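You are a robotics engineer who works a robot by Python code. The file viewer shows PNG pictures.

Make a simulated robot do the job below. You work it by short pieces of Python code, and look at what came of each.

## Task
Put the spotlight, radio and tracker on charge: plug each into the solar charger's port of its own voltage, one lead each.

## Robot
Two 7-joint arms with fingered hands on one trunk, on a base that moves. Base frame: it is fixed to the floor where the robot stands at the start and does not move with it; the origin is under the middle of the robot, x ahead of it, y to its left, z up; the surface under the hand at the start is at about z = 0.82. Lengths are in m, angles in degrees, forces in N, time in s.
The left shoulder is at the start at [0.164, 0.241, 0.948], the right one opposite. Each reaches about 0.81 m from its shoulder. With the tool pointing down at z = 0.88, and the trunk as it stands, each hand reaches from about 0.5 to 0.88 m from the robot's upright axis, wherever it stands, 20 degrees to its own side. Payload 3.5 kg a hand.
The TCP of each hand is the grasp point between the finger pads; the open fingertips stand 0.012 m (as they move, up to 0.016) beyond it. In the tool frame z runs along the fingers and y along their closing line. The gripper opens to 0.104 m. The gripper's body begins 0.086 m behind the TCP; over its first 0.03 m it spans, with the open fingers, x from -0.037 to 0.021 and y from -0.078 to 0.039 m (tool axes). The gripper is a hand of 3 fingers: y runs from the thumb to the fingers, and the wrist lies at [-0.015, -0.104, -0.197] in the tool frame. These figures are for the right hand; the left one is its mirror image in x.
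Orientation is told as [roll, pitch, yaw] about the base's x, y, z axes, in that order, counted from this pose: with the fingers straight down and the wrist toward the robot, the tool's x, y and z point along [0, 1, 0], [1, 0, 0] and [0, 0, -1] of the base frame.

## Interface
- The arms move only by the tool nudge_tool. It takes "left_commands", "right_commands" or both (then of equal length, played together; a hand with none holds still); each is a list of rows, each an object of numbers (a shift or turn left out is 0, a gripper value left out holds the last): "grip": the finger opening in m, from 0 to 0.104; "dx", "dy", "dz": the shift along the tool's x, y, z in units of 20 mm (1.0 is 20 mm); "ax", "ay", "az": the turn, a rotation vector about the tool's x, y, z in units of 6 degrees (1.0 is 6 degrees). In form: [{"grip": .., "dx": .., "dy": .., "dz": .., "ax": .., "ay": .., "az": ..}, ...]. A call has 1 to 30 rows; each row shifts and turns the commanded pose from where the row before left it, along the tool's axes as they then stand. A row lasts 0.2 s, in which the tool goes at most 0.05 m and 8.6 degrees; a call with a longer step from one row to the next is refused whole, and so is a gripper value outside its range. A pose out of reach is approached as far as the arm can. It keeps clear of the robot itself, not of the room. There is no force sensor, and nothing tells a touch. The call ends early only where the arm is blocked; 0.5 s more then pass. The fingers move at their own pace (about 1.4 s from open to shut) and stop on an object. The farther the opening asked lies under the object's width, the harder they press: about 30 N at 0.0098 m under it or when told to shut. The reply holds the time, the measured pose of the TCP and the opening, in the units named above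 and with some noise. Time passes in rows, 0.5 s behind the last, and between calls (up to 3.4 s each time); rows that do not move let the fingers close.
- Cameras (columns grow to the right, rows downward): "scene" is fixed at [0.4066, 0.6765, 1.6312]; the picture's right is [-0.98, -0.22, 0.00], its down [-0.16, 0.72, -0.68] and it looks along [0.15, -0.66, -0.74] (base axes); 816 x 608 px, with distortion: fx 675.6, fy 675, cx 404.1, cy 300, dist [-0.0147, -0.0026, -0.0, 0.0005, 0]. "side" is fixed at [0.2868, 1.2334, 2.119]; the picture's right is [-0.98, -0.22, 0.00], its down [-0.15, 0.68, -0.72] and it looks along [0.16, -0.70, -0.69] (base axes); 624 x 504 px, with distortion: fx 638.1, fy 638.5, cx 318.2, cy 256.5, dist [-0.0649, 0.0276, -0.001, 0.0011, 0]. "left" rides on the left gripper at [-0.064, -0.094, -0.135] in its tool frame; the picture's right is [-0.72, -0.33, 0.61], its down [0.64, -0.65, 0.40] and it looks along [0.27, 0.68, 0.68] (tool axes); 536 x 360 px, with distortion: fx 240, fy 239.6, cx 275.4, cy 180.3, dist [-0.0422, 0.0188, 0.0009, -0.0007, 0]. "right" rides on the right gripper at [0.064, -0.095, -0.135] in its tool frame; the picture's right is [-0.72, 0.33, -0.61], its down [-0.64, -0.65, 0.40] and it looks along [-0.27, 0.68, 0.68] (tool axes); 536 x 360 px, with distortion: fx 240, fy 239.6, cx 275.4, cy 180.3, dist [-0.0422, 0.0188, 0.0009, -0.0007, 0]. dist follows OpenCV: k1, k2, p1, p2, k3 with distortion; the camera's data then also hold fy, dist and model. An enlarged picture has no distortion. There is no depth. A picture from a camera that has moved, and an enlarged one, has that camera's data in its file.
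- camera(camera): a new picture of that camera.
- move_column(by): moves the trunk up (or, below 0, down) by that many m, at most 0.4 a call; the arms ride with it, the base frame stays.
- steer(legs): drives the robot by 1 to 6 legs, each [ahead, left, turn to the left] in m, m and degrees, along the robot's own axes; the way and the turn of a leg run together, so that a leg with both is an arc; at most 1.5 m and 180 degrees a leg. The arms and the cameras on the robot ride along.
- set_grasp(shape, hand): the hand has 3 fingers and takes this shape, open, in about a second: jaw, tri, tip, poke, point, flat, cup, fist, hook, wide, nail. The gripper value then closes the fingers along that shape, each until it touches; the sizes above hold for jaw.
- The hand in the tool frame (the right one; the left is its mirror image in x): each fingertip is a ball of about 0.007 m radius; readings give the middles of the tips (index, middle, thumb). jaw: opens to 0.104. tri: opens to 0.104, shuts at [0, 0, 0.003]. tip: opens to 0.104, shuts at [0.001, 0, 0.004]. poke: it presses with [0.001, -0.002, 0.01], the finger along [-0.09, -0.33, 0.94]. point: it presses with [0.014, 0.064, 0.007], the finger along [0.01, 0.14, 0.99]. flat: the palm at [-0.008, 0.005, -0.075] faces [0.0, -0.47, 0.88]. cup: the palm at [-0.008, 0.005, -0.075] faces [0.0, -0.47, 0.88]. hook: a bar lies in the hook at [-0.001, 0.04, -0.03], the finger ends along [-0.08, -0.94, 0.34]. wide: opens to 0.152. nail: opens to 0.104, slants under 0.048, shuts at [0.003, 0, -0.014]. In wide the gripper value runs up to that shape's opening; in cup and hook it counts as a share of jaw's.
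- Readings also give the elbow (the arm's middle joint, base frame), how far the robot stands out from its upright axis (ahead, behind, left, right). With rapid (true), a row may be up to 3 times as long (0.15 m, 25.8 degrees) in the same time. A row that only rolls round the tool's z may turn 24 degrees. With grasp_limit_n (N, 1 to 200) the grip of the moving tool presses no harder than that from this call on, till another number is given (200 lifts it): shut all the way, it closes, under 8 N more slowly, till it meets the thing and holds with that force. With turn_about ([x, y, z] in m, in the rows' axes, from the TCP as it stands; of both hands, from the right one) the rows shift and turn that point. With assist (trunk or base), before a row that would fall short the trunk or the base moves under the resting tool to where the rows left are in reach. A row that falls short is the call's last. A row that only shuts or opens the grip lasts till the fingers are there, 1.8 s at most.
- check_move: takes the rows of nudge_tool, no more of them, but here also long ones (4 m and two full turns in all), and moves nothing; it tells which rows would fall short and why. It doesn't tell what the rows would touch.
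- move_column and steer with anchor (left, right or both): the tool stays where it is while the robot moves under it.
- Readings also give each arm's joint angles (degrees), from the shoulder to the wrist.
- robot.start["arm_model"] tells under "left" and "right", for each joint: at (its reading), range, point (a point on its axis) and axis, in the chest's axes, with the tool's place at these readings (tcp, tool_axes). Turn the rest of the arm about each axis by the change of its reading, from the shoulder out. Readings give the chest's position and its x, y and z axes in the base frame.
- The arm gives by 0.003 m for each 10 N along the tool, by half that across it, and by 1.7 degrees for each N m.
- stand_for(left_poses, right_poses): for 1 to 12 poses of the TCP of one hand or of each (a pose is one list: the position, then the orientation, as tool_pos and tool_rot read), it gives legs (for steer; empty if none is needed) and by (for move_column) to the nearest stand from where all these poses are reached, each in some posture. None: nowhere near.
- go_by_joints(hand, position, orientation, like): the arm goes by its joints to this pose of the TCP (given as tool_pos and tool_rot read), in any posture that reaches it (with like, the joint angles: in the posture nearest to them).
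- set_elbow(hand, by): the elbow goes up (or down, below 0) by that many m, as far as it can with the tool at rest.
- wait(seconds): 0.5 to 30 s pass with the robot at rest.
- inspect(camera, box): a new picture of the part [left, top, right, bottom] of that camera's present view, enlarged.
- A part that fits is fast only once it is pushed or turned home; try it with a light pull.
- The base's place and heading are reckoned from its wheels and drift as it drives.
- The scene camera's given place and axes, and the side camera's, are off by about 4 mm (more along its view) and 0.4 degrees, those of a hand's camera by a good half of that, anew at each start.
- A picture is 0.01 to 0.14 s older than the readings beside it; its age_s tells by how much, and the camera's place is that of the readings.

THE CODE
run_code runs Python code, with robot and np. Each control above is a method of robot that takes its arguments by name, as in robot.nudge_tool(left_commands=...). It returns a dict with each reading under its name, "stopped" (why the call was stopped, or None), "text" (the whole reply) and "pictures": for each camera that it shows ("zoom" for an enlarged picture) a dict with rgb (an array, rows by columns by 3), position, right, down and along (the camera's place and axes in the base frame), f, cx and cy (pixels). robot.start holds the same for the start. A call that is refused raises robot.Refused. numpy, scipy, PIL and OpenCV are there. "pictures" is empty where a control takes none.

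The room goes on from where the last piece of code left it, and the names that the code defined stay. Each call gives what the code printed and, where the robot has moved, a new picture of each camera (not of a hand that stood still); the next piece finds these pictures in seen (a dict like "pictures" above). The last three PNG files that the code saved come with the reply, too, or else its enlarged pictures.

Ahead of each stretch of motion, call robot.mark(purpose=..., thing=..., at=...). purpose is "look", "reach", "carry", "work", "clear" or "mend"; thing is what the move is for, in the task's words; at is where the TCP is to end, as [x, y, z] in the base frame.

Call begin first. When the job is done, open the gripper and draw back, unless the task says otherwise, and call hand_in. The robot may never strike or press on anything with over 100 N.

Request:
begin()

```text
The code runs in /workdir/runs/start0.
time_s: 0.0
left_tool_pos: [0.4668, 0.2534, 1.0951]
left_tool_rot: [0.0, 0.0, -0.1]
left_gripper_width: 0.1037
left_shape: jaw
left_fingertips: [[-0.0065, 0.0579, 0.0034], [0.0111, 0.0591, 0.0045], [0.0, -0.0591, 0.0021]]
left_joint angles: [157.0, 51.9, -67.5, 105.0, 101.6, -115.2, 56.5]
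left_elbow: [0.3063, 0.4621, 1.0978]
right_tool_pos: [0.51, -0.1287, 1.141]
right_tool_rot: [0.0, 0.1, -0.1]
right_gripper_width: 0.1036
right_shape: jaw
right_fingertips: [[0.0062, 0.0582, 0.0033], [-0.0113, 0.0594, 0.0032], [0.0006, -0.0582, 0.0026]]
right_joint angles: [158.5, 26.0, -68.6, 84.0, 94.7, -115.2, 60.3]
right_elbow: [0.3592, -0.3501, 1.1521]
trunk travel left (down, up): [-0.05, 0.704]
robot x, y, heading: [-0.0026, -0.0032, -0.1]
stands out: [0.585, 0.24, 0.534, 0.423]
chest position: [0.1455, -0.0011, 0.9562]
chest axes: [[0.9141, 0.0, -0.4054], [0.0, 1.0, 0.0], [0.4054, 0.0, 0.9141]]
at 0 s; pictures: scene, right, left, side
```

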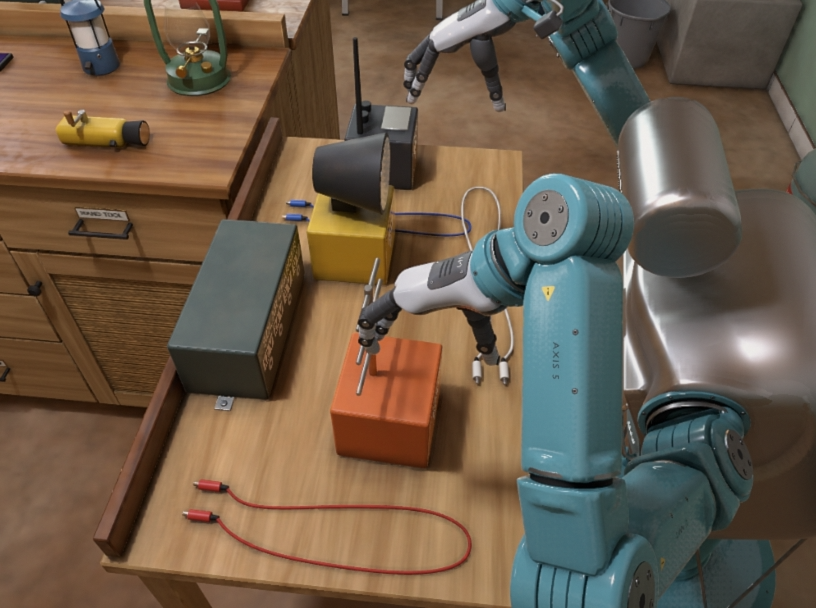

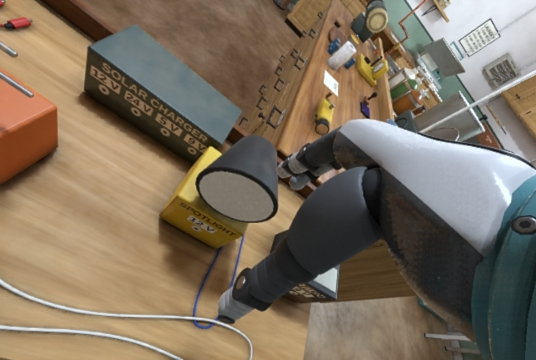

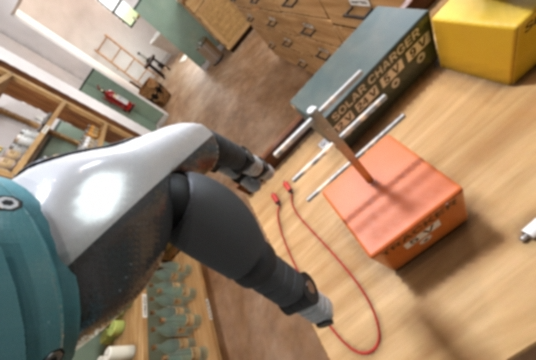

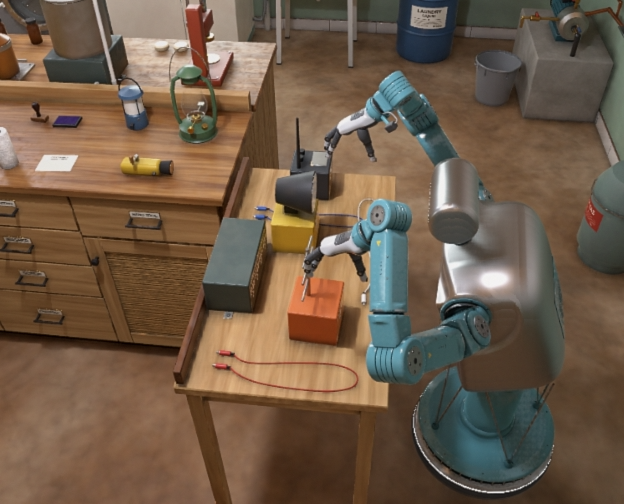

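```python
import json
print(robot.start.keys())
print(json.dumps(robot.start['arm_model'],indent=0,default=str)[:3000])
for k,v in robot.start['pictures'].items():
    print(k,{a:b for a,b in v.items() if a!='rgb'})
from PIL import Image
def save(p,n):
    Image.fromarray(p['rgb']).save(n)
Z={}
def zoom(cam,box,name):
    r=robot.inspect(camera=cam,box=box)
    p=r['pictures']['zoom']; Z[name]=p; save(p,name+'.png'); 
    print(name,p['rgb'].shape,{a:b for a,b in p.items() if a!='rgb'})
    return p
zoom('right',[70,20,270,170],'r1')
zoom('right',[150,170,350,320],'r2')
zoom('left',[310,130,490,280],'l1')
```

```text
dict_keys(['stopped', 'text', 'time_s', 'left_tool_pos', 'left_tool_rot', 'left_gripper_width', 'left_shape', 'left_fingertips', 'left_joint angles', 'left_elbow', 'right_tool_pos', 'right_tool_rot', 'right_gripper_width', 'right_shape', 'right_fingertips', 'right_joint angles', 'right_elbow', 'trunk travel left (down, up)', 'robot x, y, heading', 'stands out', 'chest position', 'chest axes', 'pictures', 'arm_model'])
{
"left": {
"at": [
156.98,
51.87,
-67.5,
105.02,
101.6,
-115.17,
56.53
],
"range": [
[
-66.0,
170.0
],
[
-23.0,
147.0
],
[
-147.0,
147.0
],
[
2.0,
144.0
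],
[
-164.0,
164.0
],
[
-115.0,
115.0
],
[
-172.0,
172.0
]
],
"point": [
[
0.02,
0.1735,
0.0
],
[
0.02,
0.2405,
0.0
],
[
0.0418,
0.3117,
0.0514
],
[
0.0909,
0.4614,
0.1949
],
[
0.0856,
0.4117,
0.2741
],
[
0.0613,
0.2688,
0.3959
],
[
0.1094,
0.2688,
0.3691
]
],
"axis": [
[
0.0,
-1.0,
0.0
],
[
-0.9204,
0.0,
0.391
],
[
-0.2414,
-0.7866,
-0.5683
],
[
0.968,
-0.2363,
-0.0841
],
[
0.1283,
0.7548,
-0.6432
],
[
-0.4057,
-0.5519,
-0.7286
],
[
-0.8736,
-0.0002,
0.4866
]
],
"slides": [
false,
false,
false,
false,
false,
false,
false
],
"tcp": [
0.2367,
0.2537,
0.2578
],
"tool_axes": [
[
-0.0004,
1.0,
-0.0004
],
[
0.9144,
0.0005,
0.4049
],
[
0.4049,
-0.0002,
-0.9144
]
]
},
"right": {
"at": [
158.48,
25.98,
-68.62,
83.98,
94.67,
-115.16,
60.33
],
"range": [
[
-66.0,
170.0
],
[
-23.0,
147.0
],
[
-147.0,
147.0
],
[
2.0,
144.0
],
[
-164.0,
164.0
],
[
-115.0,
115.0
],
[
-172.0,
172.0
]
],
"point": [
[
0.02,
-0.1735,
0.0
],
[
0.02,
-0.2405,
0.0
],
[
0.0498,
-0.2802,
0.0757
],
[
0.114,
-0.3486,
0.267
],
[
0.1103,
-0.2935,
0.3426
],
[
0.0812,
-0.1446,
0.4558
],
[
0.1293,
-0.1447,
0.4291
]
],
"axis": [
[
0.0,
-1.0,
0.0
],
[
0.9303,
0.0,
-0.3668
],
[
0.3298,
-0.438,
0.8363
],
[
-0.9249,
-0.3277,
0.1931
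],
[
-0.1538,
0.7866,
0.5981
],
[
0.422,
-0.495,
0.7595
],
[
0.8741,
-0.0003,
-0.4858
]
],
"slides": [
false,
false,
false,
false,
false,
false,
false
],
"tcp": [
0.2567,
-0.1296,
0.3179
],
"tool_axes": [
[
0.0003,
1.0,
-0.0001
],
[
0.914,
-0.0003,
0.4057
],
[
0.4057,
-0.0002,
-0.914
]
]
}
}
scene {'position': array([0.4066, 0.6765, 1.6312]), 'right': array([-0.9764, -0.216 ,  0.    ]), 'down': array([-0.1592,  0.7196, -0.6759]), 'along': array([ 0.146 , -0.6599, -0.737 ]), 'f': 675.6, 'cx': 404.1, 'cy': 300.0, 'fy': 675.0, 'dist': array([-0.0147, -0.0026, -0.    ,  0.0005,  0.    ]), 'model': 'radial', 'age_s': 0.079}
right {'position': array([ 0.4141, -0.0656,  1.276 ]), 'right': array([ 0.3278, -0.7193,  0.6125]), 'down': array([-0.6525, -0.6412, -0.4038]), 'along': array([ 0.6832, -0.2673, -0.6795]), 'f': 240.0, 'cx': 275.4, 'cy': 180.3, 'fy': 239.6, 'dist': array([-0.0422,  0.0188,  0.0009, -0.0007,  0.    ]), 'model': 'radial', 'age_s': 0.017}
left {'position': array([0.3713, 0.1892, 1.2301]), 'right': array([-0.326 , -0.7191, -0.6136]), 'down': array([-0.6537,  0.6403, -0.4032]), 'along': array([ 0.6829,  0.2697, -0.6788]), 'f': 240.0, 'cx': 275.4, 'cy': 180.3, 'fy': 239.6, 'dist': array([-0.0422,  0.0188,  0.0009, -0.0007,  0.    ]), 'model': 'radial', 'age_s': 0.026}
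side {'position': array([0.2868, 1.2334, 2.119 ]), 'right': array([-0.9758, -0.2185,  0.    ]), 'down': array([-0.1518,  0.678 , -0.7193]), 'along': array([ 0.1572, -0.7019, -0.6948]), 'f': 638.1, 'cx': 318.2, 'cy': 256.5, 'fy': 638.5, 'dist': array([-0.0649,  0.0276, -0.001 ,  0.0011,  0.    ]), 'model': 'radial', 'age_s': 0.102}
r1 (357, 536, 3) {'position': array([ 0.4141, -0.0656,  1.276 ]), 'right': array([ 0.3278, -0.7193,  0.6125]), 'down': array([-0.6525, -0.6412, -0.4038]), 'along': array([ 0.6832, -0.2673, -0.6795]), 'f': 555.5, 'cx': 517.3, 'cy': 381.2, 'age_s': 0.017}
r2 (357, 536, 3) {'position': array([ 0.4141, -0.0656,  1.276 ]), 'right': array([ 0.3278, -0.7193,  0.6125]), 'down': array([-0.6525, -0.6412, -0.4038]), 'along': array([ 0.6832, -0.2673, -0.6795]), 'f': 561.4, 'cx': 328.4, 'cy': 24.5, 'age_s': 0.017}
l1 (357, 536, 3) {'position': array([0.3713, 0.1892, 1.2301]), 'right': array([-0.326 , -0.7191, -0.6136]), 'down': array([-0.6537,  0.6403, -0.4032]), 'along': array([ 0.6829,  0.2697, -0.6788]), 'f': 557.1, 'cx': -27.9, 'cy': 120.2, 'age_s': 0.026}
at 0 s; pictures: r1.png, r2.png, l1.png
```

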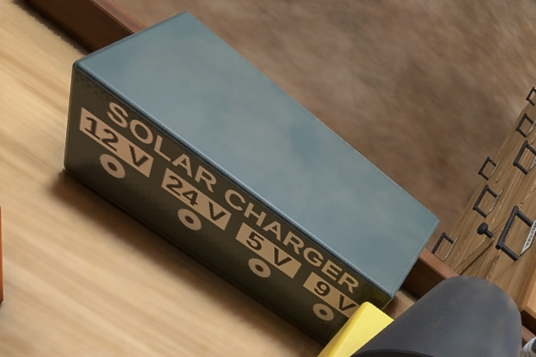

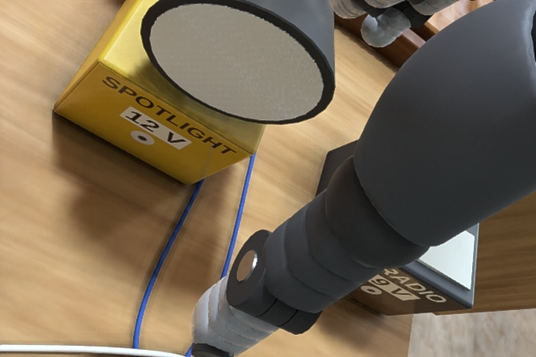

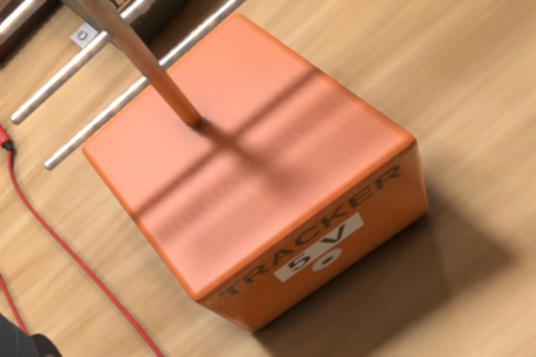

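```python
zoom('scene',[160,455,280,545],'s_red')
zoom('scene',[260,170,380,260],'s_blue')
zoom('scene',[430,320,550,410],'s_white')
```

```text
s_red (606, 816, 3) {'position': array([0.4066, 0.6765, 1.6312]), 'right': array([-0.9764, -0.216 ,  0.    ]), 'down': array([-0.1592,  0.7196, -0.6759]), 'along': array([ 0.146 , -0.6599, -0.737 ]), 'f': 4498.9, 'cx': 1638.6, 'cy': -1034.4, 'age_s': 0.079}
s_blue (606, 816, 3) {'position': array([0.4066, 0.6765, 1.6312]), 'right': array([-0.9764, -0.216 ,  0.    ]), 'down': array([-0.1592,  0.7196, -0.6759]), 'along': array([ 0.146 , -0.6599, -0.737 ]), 'f': 4531.7, 'cx': 972.7, 'cy': 874.1, 'age_s': 0.079}
s_white (606, 816, 3) {'position': array([0.4066, 0.6765, 1.6312]), 'right': array([-0.9764, -0.216 ,  0.    ]), 'down': array([-0.1592,  0.7196, -0.6759]), 'along': array([ 0.146 , -0.6599, -0.737 ]), 'f': 4535.9, 'cx': -169.3, 'cy': -134.3, 'age_s': 0.079}
at 0 s; pictures: s_red.png, s_blue.png, s_white.png
```

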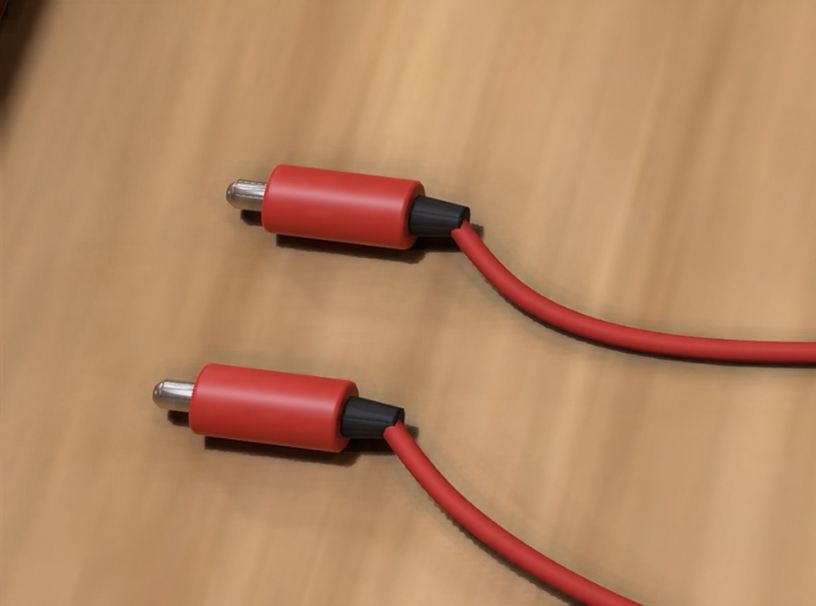

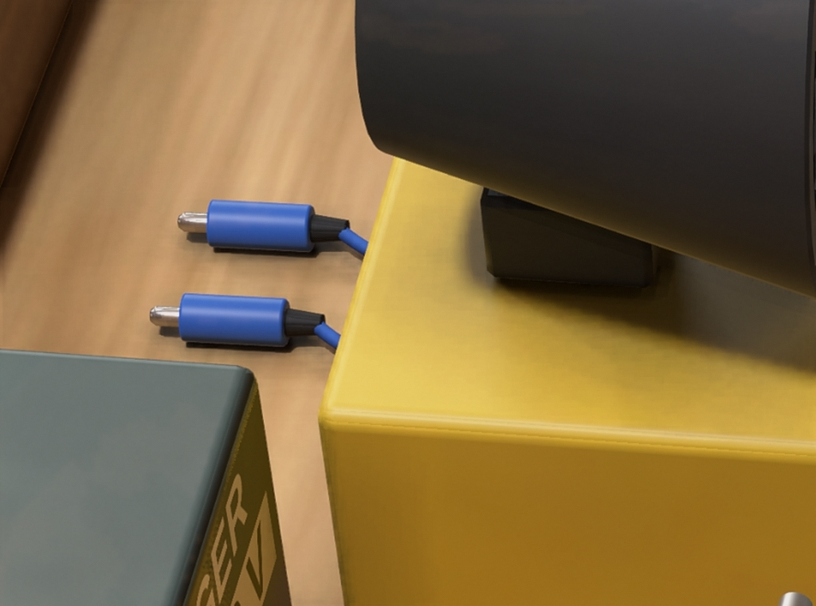

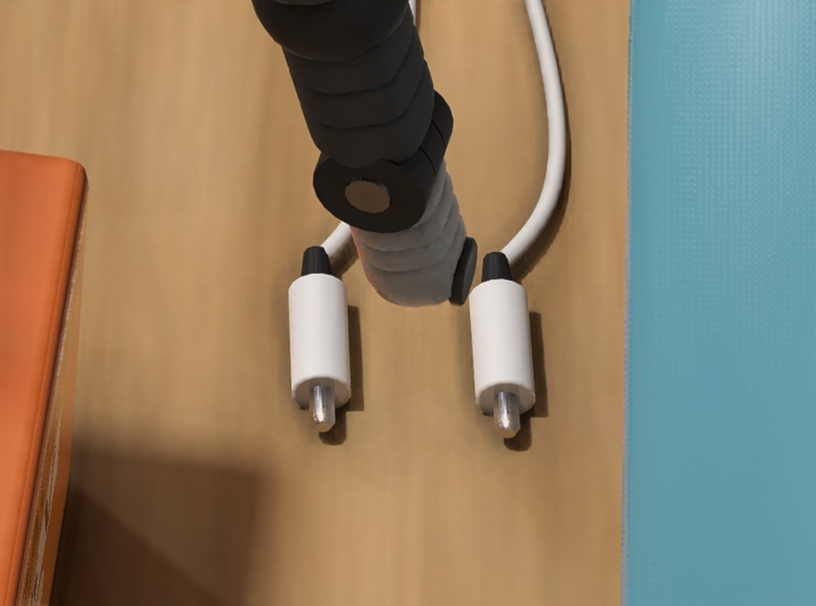

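```python
zoom('scene',[140,190,420,430],'s_ch')
zoom('scene',[280,20,560,300],'s_far')
zoom('scene',[290,230,570,490],'s_tr')
```

```text
s_ch (606, 816, 3) {'position': array([0.4066, 0.6765, 1.6312]), 'right': array([-0.9764, -0.216 ,  0.    ]), 'down': array([-0.1592,  0.7196, -0.6759]), 'along': array([ 0.146 , -0.6599, -0.737 ]), 'f': 1697.7, 'cx': 720.9, 'cy': 277.4, 'age_s': 0.079}
s_far (606, 816, 3) {'position': array([0.4066, 0.6765, 1.6312]), 'right': array([-0.9764, -0.216 ,  0.    ]), 'down': array([-0.1592,  0.7196, -0.6759]), 'along': array([ 0.146 , -0.6599, -0.737 ]), 'f': 1454.9, 'cx': 373.7, 'cy': 605.5, 'age_s': 0.079}
s_tr (606, 816, 3) {'position': array([0.4066, 0.6765, 1.6312]), 'right': array([-0.9764, -0.216 ,  0.    ]), 'down': array([-0.1592,  0.7196, -0.6759]), 'along': array([ 0.146 , -0.6599, -0.737 ]), 'f': 1569.7, 'cx': 347.7, 'cy': 162.9, 'age_s': 0.079}
at 0 s; pictures: s_ch.png, s_far.png, s_tr.png
```

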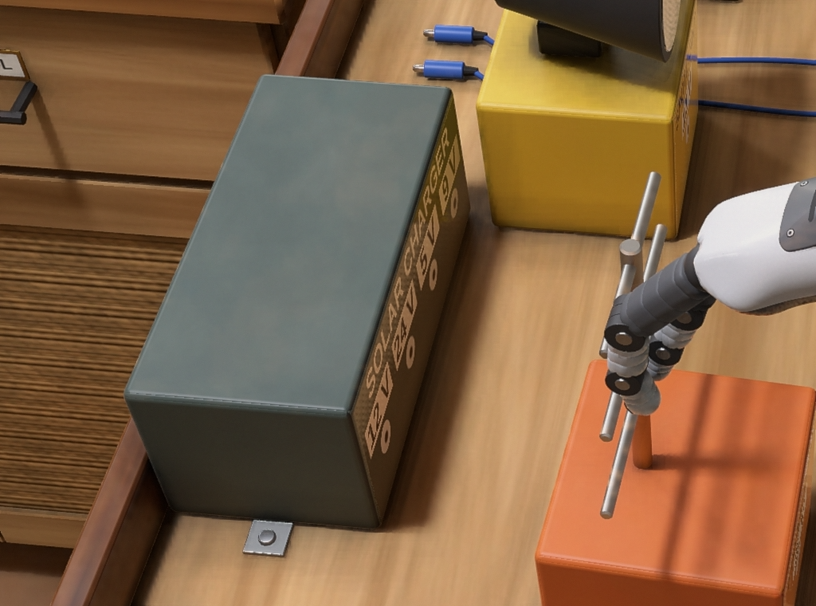

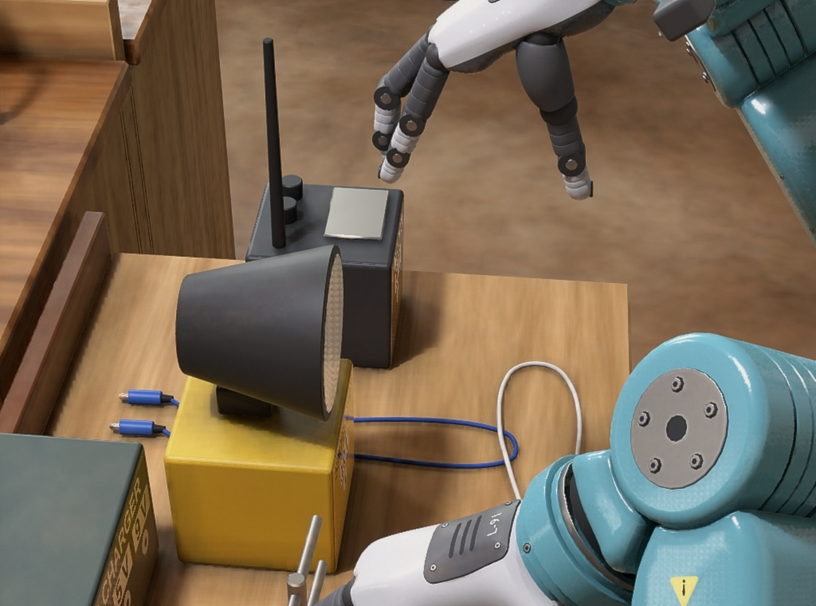

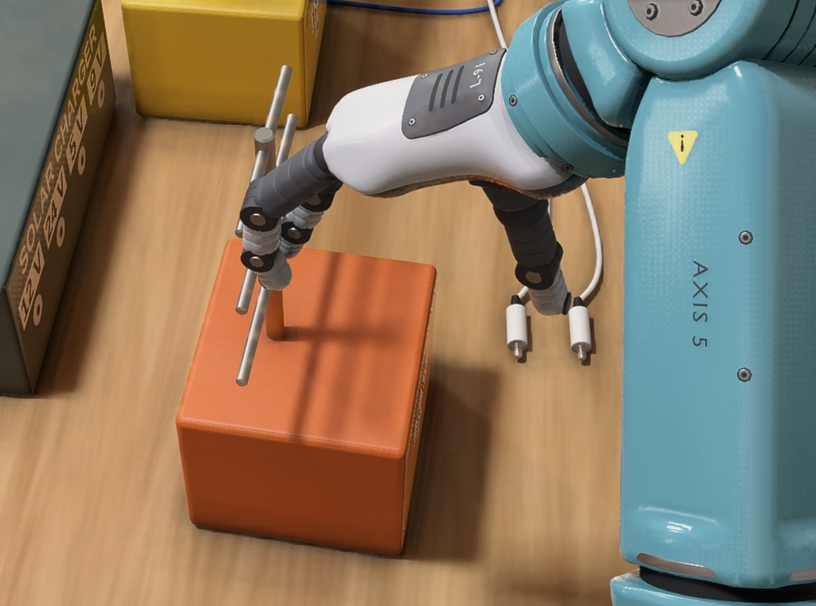

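```python
import cv2
from scipy.spatial.transform import Rotation as Rot
np.set_printoptions(precision=4,suppress=True,linewidth=160)
def camR(p):
    R=np.array([p['right'],p['down'],p['along']],float).T
    u,s,vt=np.linalg.svd(R); return u@vt
def ray(p,uv):
    fy=p.get('fy',p['f'])
    if p.get('dist') is not None:
        K=np.array([[p['f'],0,p['cx']],[0,fy,p['cy']],[0,0,1.]])
        x=cv2.undistortPoints(np.array([[uv]],float),K,np.array(p['dist'],float))[0,0]
    else:
        x=[(uv[0]-p['cx'])/p['f'],(uv[1]-p['cy'])/fy]
    d=camR(p)@np.array([x[0],x[1],1.]); return np.array(p['position'],float),d/np.linalg.norm(d)
def proj(p,X):
    X=np.atleast_2d(np.array(X,float))
    c=(X-np.array(p['position']))@camR(p)
    fy=p.get('fy',p['f'])
    if p.get('dist') is not None:
        K=np.array([[p['f'],0,p['cx']],[0,fy,p['cy']],[0,0,1.]])
        return cv2.projectPoints(c,np.zeros(3),np.zeros(3),K,np.array(p['dist'],float))[0][:,0].squeeze()
    return np.c_[c[:,0]/c[:,2]*p['f']+p['cx'],c[:,1]/c[:,2]*fy+p['cy']].squeeze()
def onz(p,uv,z):
    o,d=ray(p,uv); return o+d*(z-o[2])/d[2]
def onplane(p,uv,P,n):
    o,d=ray(p,uv); n=np.array(n,float); return o+d*((np.array(P)-o)@n)/(d@n)
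def tri(*obs):
    A=np.zeros((3,3));b=np.zeros(3);rs=[]
    for p,uv in obs:
        o,d=ray(p,uv); M=np.eye(3)-np.outer(d,d); A+=M;b+=M@o; rs.append((o,M))
    X=np.linalg.solve(A,b)
    return X,[round(float(np.linalg.norm(M@(X-o))*1000),1) for o,M in rs]
S0=robot.start['pictures']
zoom('side',[190,330,294,410],'d_red')
zoom('side',[190,200,330,330],'d_ch')
zoom('side',[240,110,400,260],'d_far')
```

```text
d_red (503, 624, 3) {'position': array([0.2868, 1.2334, 2.119 ]), 'right': array([-0.9758, -0.2185,  0.    ]), 'down': array([-0.1518,  0.678 , -0.7193]), 'along': array([ 0.1572, -0.7019, -0.6948]), 'f': 3792.7, 'cx': 767.8, 'cy': -426.6, 'age_s': 0.102}
d_ch (503, 624, 3) {'position': array([0.2868, 1.2334, 2.119 ]), 'right': array([-0.9758, -0.2185,  0.    ]), 'down': array([-0.1518,  0.678 , -0.7193]), 'along': array([ 0.1572, -0.7019, -0.6948]), 'f': 2460.4, 'cx': 537.4, 'cy': 218.3, 'age_s': 0.102}
d_far (503, 624, 3) {'position': array([0.2868, 1.2334, 2.119 ]), 'right': array([-0.9758, -0.2185,  0.    ]), 'down': array([-0.1518,  0.678 , -0.7193]), 'along': array([ 0.1572, -0.7019, -0.6948]), 'f': 2133.1, 'cx': 306.2, 'cy': 491.1, 'age_s': 0.102}
at 0 s; pictures: d_red.png, d_ch.png, d_far.png
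```

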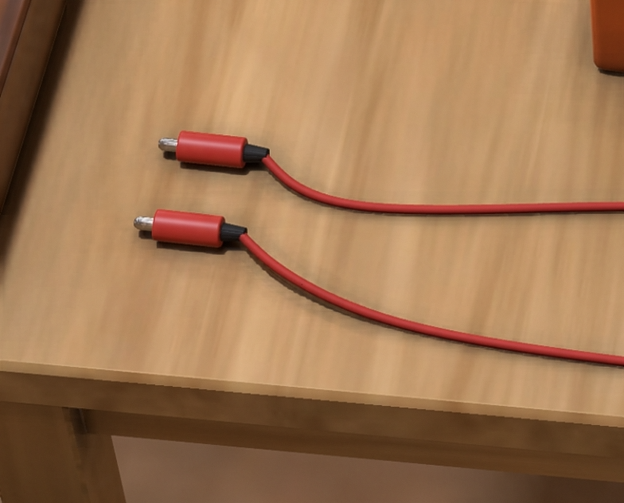

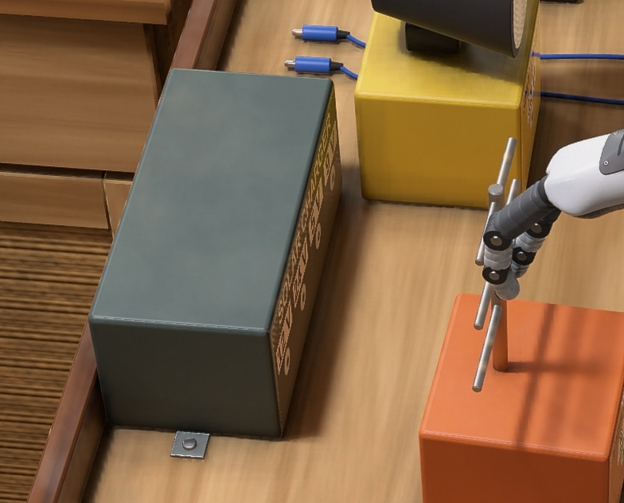

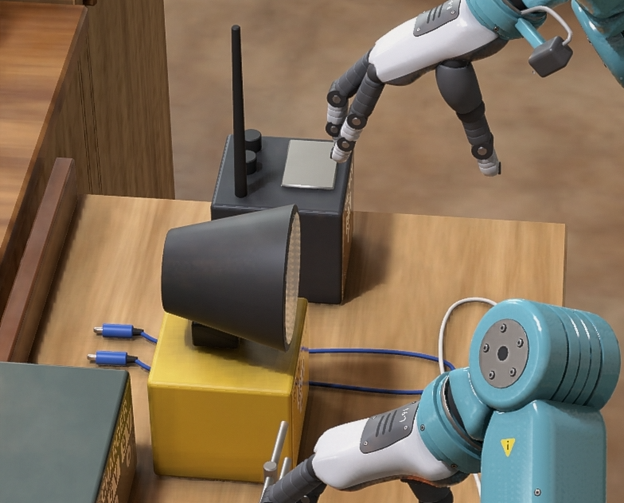

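```python
zoom('left',[240,150,340,230],'l_red')
zoom('left',[290,0,450,130],'l_ch')
zoom('right',[270,240,360,320],'r_radio')
```

```text
l_red (357, 536, 3) {'position': array([0.3713, 0.1892, 1.2301]), 'right': array([-0.326 , -0.7191, -0.6136]), 'down': array([-0.6537,  0.6403, -0.4032]), 'along': array([ 0.6829,  0.2697, -0.6788]), 'f': 1065.9, 'cx': 202.4, 'cy': 135.3, 'age_s': 0.026}
l_ch (357, 536, 3) {'position': array([0.3713, 0.1892, 1.2301]), 'right': array([-0.326 , -0.7191, -0.6136]), 'down': array([-0.6537,  0.6403, -0.4032]), 'along': array([ 0.6829,  0.2697, -0.6788]), 'f': 634.6, 'cx': 11.3, 'cy': 490.9, 'age_s': 0.026}
r_radio (357, 536, 3) {'position': array([ 0.4141, -0.0656,  1.276 ]), 'right': array([ 0.3278, -0.7193,  0.6125]), 'down': array([-0.6525, -0.6412, -0.4038]), 'along': array([ 0.6832, -0.2673, -0.6795]), 'f': 1044.1, 'cx': 92.5, 'cy': -260.6, 'age_s': 0.017}
at 0 s; pictures: l_red.png, l_ch.png, r_radio.png
```

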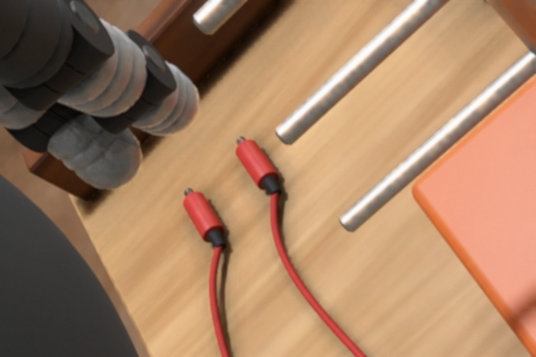

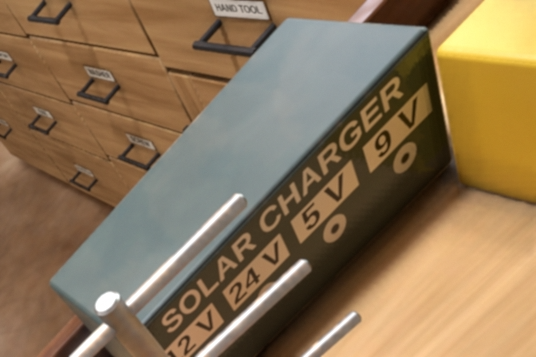

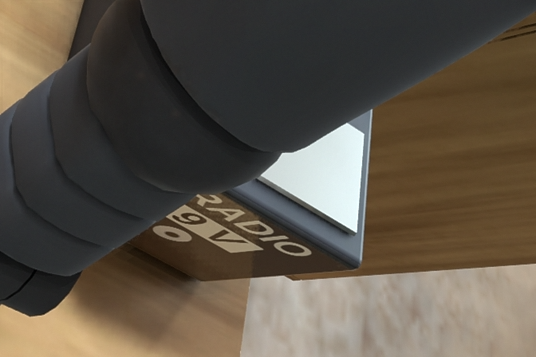

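```python
def T(name,*obs):
    X,r=tri(*[(Z[k] if k in Z else S0[k],uv) for k,uv in obs]); print(name,X,r); return X
T('p12',('r1',(113,167)),('s_ch',(386,436)),('d_ch',(287,362)))
T('p24',('r1',(189.5,219)),('s_ch',(410,353)),('d_ch',(302,297)))
T('p5',('r1',(259.5,267.5)),('s_ch',(433,275)),('l_ch',(334,228)),('d_ch',(318,237)))
T('p9',('r1',(323.5,312)),('s_ch',(454,203)),('l_ch',(404.5,157.5)))
T('ch top near-left',('r1',(74,64)),('s_ch',(351,412)),('d_ch',(269,332)))
T('ch top far-left',('r1',(187,11)),('s_ch',(127,394)),('d_ch',(90,318)),('l_ch',(50,283)))
T('ch top near-right',('s_ch',(451,88)),('d_ch',(332,78)),('l_ch',(427,27)),('r1',(391,297)))
T('ch top far-right',('s_ch',(262,75)),('d_ch',(171,69)),('l_ch',(288,19)),('r1',(439,222)))
T('ch bot near-left',('r1',(64,168)),('s_ch',(381,528)),('d_ch',(283,437)))
T('red1 tip',('s_red',(227,193)),('d_red',(159,144)),('l_red',(240,138)))
T('red1 back',('s_red',(468,218)),('d_red',(268,155)),('l_red',(274,192)))
T('red2 tip',('s_red',(153,394)),('d_red',(134,223)),('l_red',(187,189)))
T('red2 back',('s_red',(403,419)),('d_red',(246,233)),('l_red',(219,245)))
T('tr top near-left',('s_tr',(404,456)),('l1',(197,300)))
T('tr top near-right',('s_tr',(436,265)),('l1',(415,139)))
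T('tr top far-left',('s_tr',(177,422)),('l1',(83,148)))
T('tr top far-right',('s_tr',(227,240)),('l1',(238,13)))
T('tr bot near-left',('s_tr',(402,555)),('l1',(254,333)))
T('sp top near-left',('s_far',(333,471)),('r2',(98,61)),('d_far',(294,388)))
T('sp bot near-left',('s_far',(334,573)),('r2',(53,110)))
T('sp top near-right',('s_far',(353,361)),('r2',(256,153)),('d_far',(308,299)))
T('sp port',('s_far',(343,479)),('r2',(142,138)))
T('radio top near-right',('s_far',(404,190)),('r_radio',(361,266)),('d_far',(353,143)))
T('radio antenna',('s_far',(268,40)),('d_far',(235,27)))
T('tracker mast',('s_tr',(264,134)),('l_ch',(108,303)))
```

```text
p12 [0.711  0.1481 0.866 ] [2.0, 5.7, 4.3]
p24 [0.7181 0.0875 0.8671] [2.1, 5.7, 4.5]
p5 [0.7244 0.0266 0.8658] [0.7, 6.3, 3.8, 5.1]
p9 [ 0.7361 -0.0359  0.8602] [1.9, 4.7, 3.5]
ch top near-left [0.7081 0.1823 0.9319] [1.9, 5.3, 4.2]
ch top far-left [0.8273 0.1967 0.9305] [1.0, 5.5, 4.6, 3.5]
ch top near-right [ 0.7372 -0.0697  0.9321] [6.2, 6.3, 4.7, 1.7]
ch top far-right [ 0.8578 -0.0575  0.9289] [6.7, 5.9, 4.5, 2.8]
ch bot near-left [0.7071 0.183  0.8275] [1.2, 5.9, 5.0]
red1 tip [0.7567 0.3301 0.8302] [5.8, 4.2, 2.6]
red1 back [0.709  0.3266 0.8329] [4.9, 3.6, 1.7]
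red2 tip [0.7533 0.371  0.8304] [5.4, 4.0, 2.1]
red2 back [0.7055 0.3666 0.8327] [4.7, 3.7, 1.4]
tr top near-left [0.471  0.2422 0.9268] [2.0, 2.0]
tr top near-right [0.4766 0.1164 0.9293] [2.9, 2.9]
tr top far-left [0.5923 0.2473 0.9244] [2.7, 2.7]
tr top far-right [0.6006 0.1191 0.921 ] [3.3, 3.3]
tr bot near-left [0.469  0.2423 0.8232] [2.3, 2.3]
sp top near-left [ 0.5946 -0.0706  0.9383] [7.7, 1.7, 7.0]
sp bot near-left [ 0.6007 -0.0713  0.824 ] [2.9, 2.9]
sp top near-right [ 0.6099 -0.1935  0.9374] [5.6, 0.2, 5.5]
sp port [ 0.6074 -0.1342  0.8631] [3.6, 3.6]
radio top near-right [ 0.6172 -0.4239  0.9441] [5.8, 2.8, 5.5]
radio antenna [ 0.7058 -0.3317  1.116 ] [5.0, 5.0]
tracker mast [0.5563 0.1814 1.0863] [2.2, 2.2]
at 0 s; pictures: none, as the robot has not moved
```

```python
import time, os
print(os.cpu_count())
def zoom(cam,box,name,quiet=True):
    r=robot.inspect(camera=cam,box=[int(round(b)) for b in box])
    p=r['pictures']['zoom']; p['cam']=cam; p['read']={k:v for k,v in r.items() if k not in('pictures','text')}
    Z[name]=p; save(p,name+'.png'); return p
p=zoom('scene',[390,10,526,120],'s_rh'); print(p['read'])
zoom('scene',[345,255,515,385],'s_lh')
zoom('side',[315,95,419,175],'d_rh')
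```

```text
2
{'stopped': None, '5.46 times; it has an f, cx and cy of its own': ''}
at 0 s; pictures: s_rh.png, s_lh.png, d_rh.png
```

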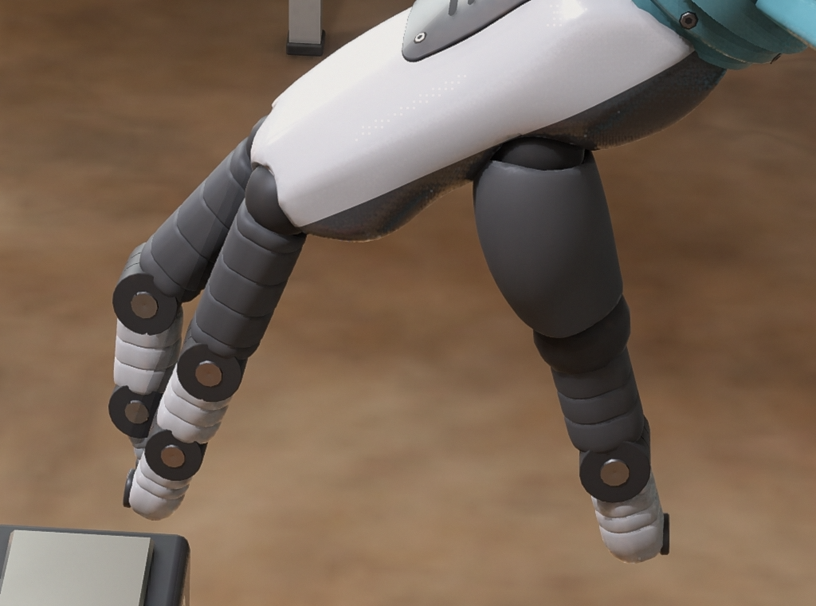

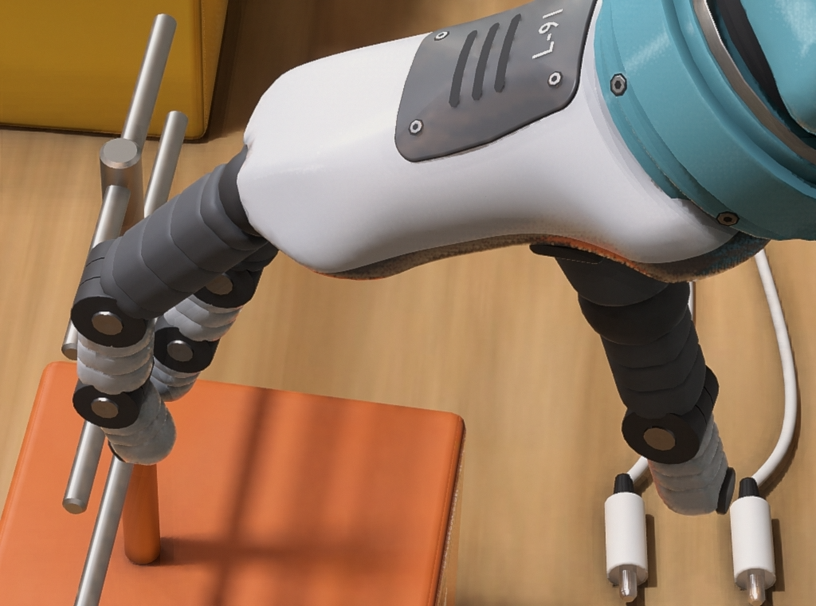

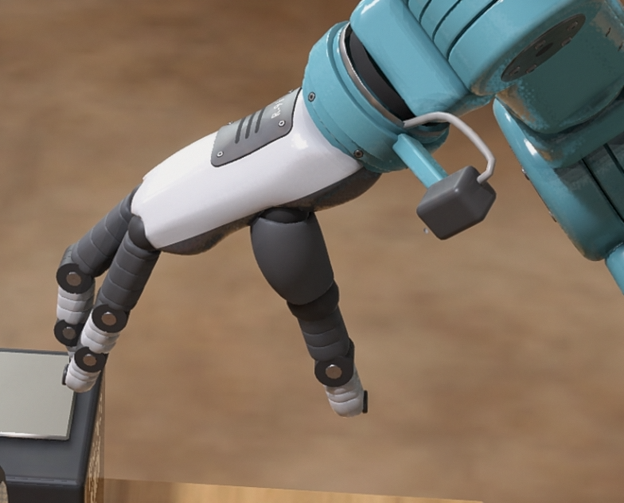

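```python
PT={'p12':[0.711,0.148,0.866],'p24':[0.718,0.0875,0.866],'p5':[0.7244,0.0266,0.866],'p9':[0.733,-0.0359,0.864],'sp':[0.6074,-0.1342,0.8631]}
def zoom_at(cam,X,name,P=None,k=6):
    P=P or S0[cam]
    uv=proj(P,X); h,w=P['rgb'].shape[:2]
    bw,bh=w/k,h/k
    l=np.clip(uv[0]-bw/2,0,w-bw); t=np.clip(uv[1]-bh/2,0,h-bh)
    return zoom(cam,[l,t,l+bw,t+bh],name)
def montage(names,out,cols=2,scale=1.0):
    ims=[Z[n]['rgb'] if isinstance(n,str) else n for n in names]
    h=max(i.shape[0] for i in ims);w=max(i.shape[1] for i in ims)
    rows=(len(ims)+cols-1)//cols
    M=np.zeros((rows*h,cols*w,3),np.uint8)
    for i,im in enumerate(ims):
        M[(i//cols)*h:(i//cols)*h+im.shape[0],(i%cols)*w:(i%cols)*w+im.shape[1]]=im
    if scale!=1: M=cv2.resize(M,None,fx=scale,fy=scale,interpolation=cv2.INTER_CUBIC)
    Image.fromarray(M).save(out)
zoom_at('right',[0.714,0.12,0.88],'rA'); zoom_at('right',[0.728,0.0,0.88],'rB'); zoom_at('right',PT['sp'],'rC'); zoom_at('left',[0.728,0.0,0.88],'lB')
zoom_at('scene',[0.714,0.12,0.88],'sA'); zoom_at('scene',[0.728,0.0,0.88],'sB')
montage(['rA','rB','rC','lB'],'m.png')
```

```text
at 0 s; pictures: sA.png, sB.png, m.png
```

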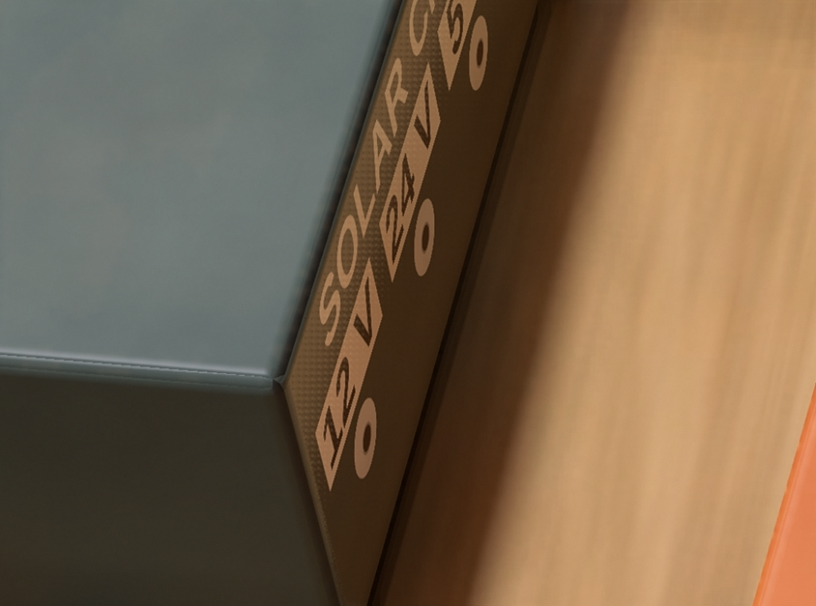

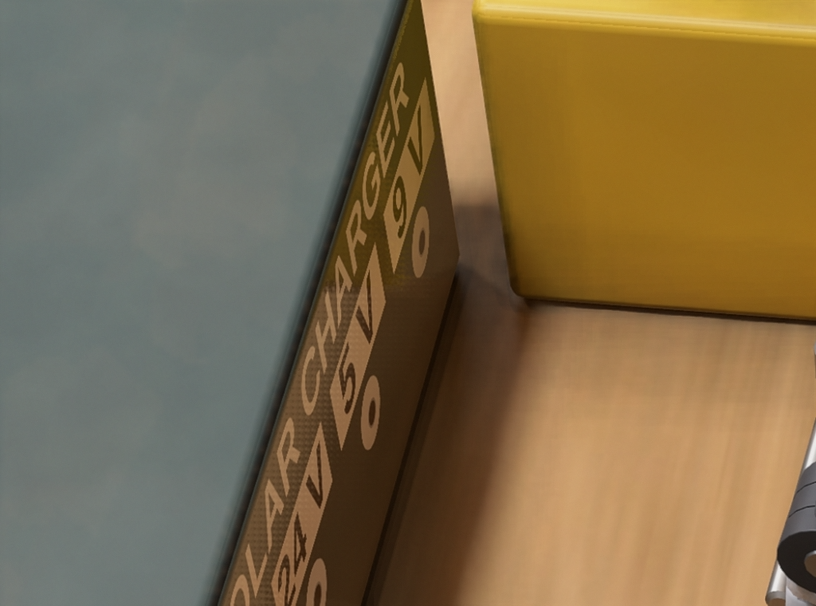

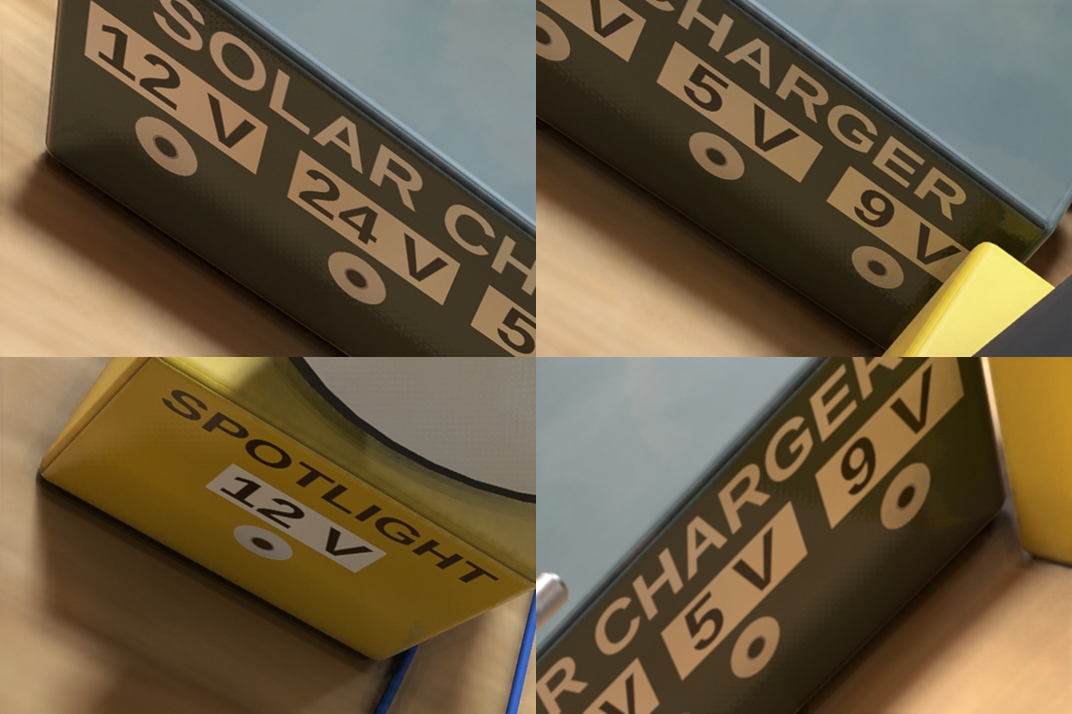

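```python
for i in range(3):
    r=robot.camera(camera='right'); p=r['pictures']['right']; print(r['text'][:300].replace('\n',' | '),p['position'],p['along'])
r=robot.check_move(left_commands=[{'dz':1}]); print(r['text'])
def ring(p,uv,rad=45,show=None):
    im=p['rgb'].astype(float); g=cv2.GaussianBlur(im[...,2]*0.6+im[...,1]*0.4,(0,0),0.8)
    # radial search for outer edge of light ring
    from scipy.ndimage import map_coordinates,label,binary_fill_holes
    u,v=int(uv[0]),int(uv[1]); x0,y0=max(u-rad,0),max(v-rad,0); sub=g[y0:v+rad,x0:u+rad]
    lo,hi=np.percentile(sub,20),np.percentile(sub,95); m=sub>(lo+hi)/2
    L,n=label(m); best=None
    for i in range(1,n+1):
        c=L==i; f=binary_fill_holes(c)
        if f.sum()>c.sum()+3 and f[min(v-y0,f.shape[0]-1),min(u-x0,f.shape[1]-1)]: best=(c,f)
    if best is None: return None
    c,f=best; ys,xs=np.nonzero(f); h=f&~c; yh,xh=np.nonzero(h)
    cov=np.cov(np.c_[xs,ys].T); ev=np.sqrt(np.linalg.eigvalsh(cov))*4
    evh=np.sqrt(np.linalg.eigvalsh(np.cov(np.c_[xh,yh].T)))*4
    return np.array([xs.mean()+x0,ys.mean()+y0]),np.array([xh.mean()+x0,yh.mean()+y0]),ev,evh
for n,uv in [('rA',(166,146)),('rA',(356,278)),('rB',(180,156)),('rB',(341,268)),('rC',(262,186)),('lB',(219,290)),('lB',(369,139)),('sA',(366,437)),('sA',(424,237)),('sA',(479,52)),('sB',(371,411)),('sB',(421,241)),('l1',(326,259)),('r_radio',(172,234))]:
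    print(n,uv,ring(Z[n],uv,rad=48 if n not in('l1','r_radio') else 22),Z[n]['f'])
```

```text
taken [ 0.4141 -0.0656  1.276 ] [ 0.6832 -0.2673 -0.6795]
taken [ 0.4141 -0.0656  1.276 ] [ 0.6832 -0.2673 -0.6795]
taken [ 0.4141 -0.0656  1.276 ] [ 0.6832 -0.2673 -0.6795]
every row is in reach
left fingertips at the last pose, as now bent (base frame): [[0.525, 0.248, 1.072], [0.526, 0.265, 1.071], [0.408, 0.254, 1.074]]
rA (166, 146) (array([165.9331, 145.4807]), array([165.2128, 146.7534]), array([37.0267, 77.647 ]), array([13.3462, 28.3479])) 1374.3
rA (356, 278) (array([356.5137, 277.47  ]), array([355.7143, 278.2471]), array([36.0559, 69.3881]), array([12.9657, 25.5231])) 1374.3
rB (180, 156) (array([180.2009, 155.256 ]), array([179.5702, 156.5   ]), array([35.3597, 64.0216]), array([13.1373, 23.545 ])) 1398.8
rB (341, 268) (array([341.3109, 266.7026]), array([340.6402, 267.746 ]), array([34.0663, 58.3411]), array([11.8891, 20.326 ])) 1398.8
rC (262, 186) (array([262.6569, 185.0821]), array([261.9141, 186.5   ]), array([25.9746, 63.3351]), array([10.2222, 24.7734])) 1406.4
lB (219, 290) (array([218.6521, 289.5859]), array([219.6914, 290.5613]), array([37.5933, 68.0758]), array([13.6094, 25.2454])) 1357.9
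lB (369, 139) (array([368.7335, 138.6427]), array([369.7943, 139.4858]), array([37.1718, 73.9555]), array([13.5121, 26.6743])) 1357.9
sA (366, 437) (array([364.8913, 437.5177]), array([366.5206, 437.732 ]), array([20.0525, 80.6356]), array([ 7.9397, 31.2079])) 4038.8
sA (424, 237) (array([423.7118, 236.8689]), array([425.0123, 237.1914]), array([19.0208, 77.1808]), array([ 7.0517, 29.3409])) 4038.8
sA (479, 52) (array([477.7517,  52.4345]), array([479.4901,  52.8212]), array([17.566, 74.846]), array([ 6.9104, 28.1789])) 4038.8
sB (371, 411) (array([369.9344, 412.1022]), array([371.7947, 412.3974]), array([17.6235, 75.0304]), array([ 6.8041, 28.4099])) 4042.1
sB (421, 241) (array([420.1422, 241.5756]), array([421.5789, 241.8496]), array([16.2194, 70.7292]), array([ 6.1587, 27.5824])) 4042.1
l1 (326, 259) (array([326.2724, 259.1345]), array([327., 260.]), array([10.68  , 34.7431]), array([ 3.5442, 11.2771])) 557.1
r_radio (172, 234) (array([172.0733, 233.2861]), array([171.5192, 234.1538]), array([12.9798, 40.2176]), array([ 4.6141, 14.6476])) 1044.1
at 0 s; pictures: scene, side
```

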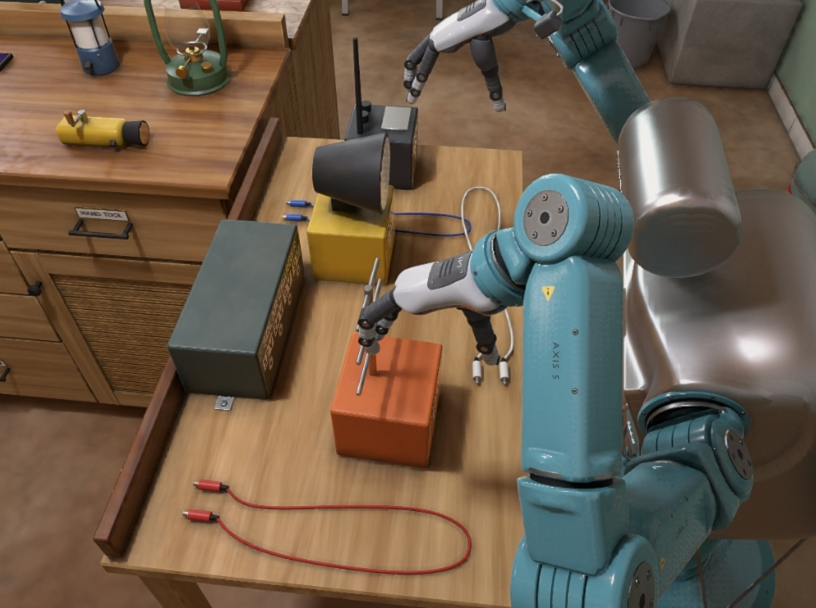

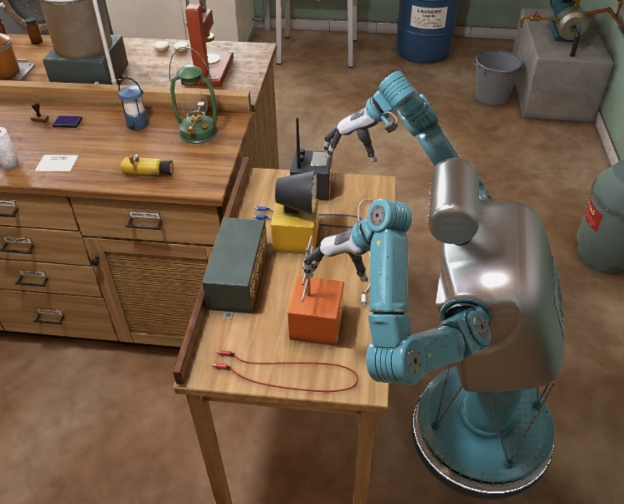

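```python
zoom_at('side',[0.722,0.06,0.88],'dA')
zoom_at('right',[0.735,0.345,0.83],'r_red'); zoom_at('left',[0.735,0.345,0.83],'l_red6'); zoom_at('left',[0.473,0.18,0.87],'l_trport'); zoom_at('left',[0.41,0.12,0.83],'l_white')
zoom_at('right',[0.556,0.16,1.02],'r_ant'); zoom_at('left',[0.765,0.2,0.825],'l_bolt')
montage(['r_red','l_red6','l_trport','l_white','r_ant','l_bolt'],'m.png')
zoom_at('scene',[0.556,0.18,1.04],'s_ant'); zoom_at('side',[0.50,0.18,1.0],'d_ant')
```

```text
at 0 s; pictures: m.png, s_ant.png, d_ant.png
```

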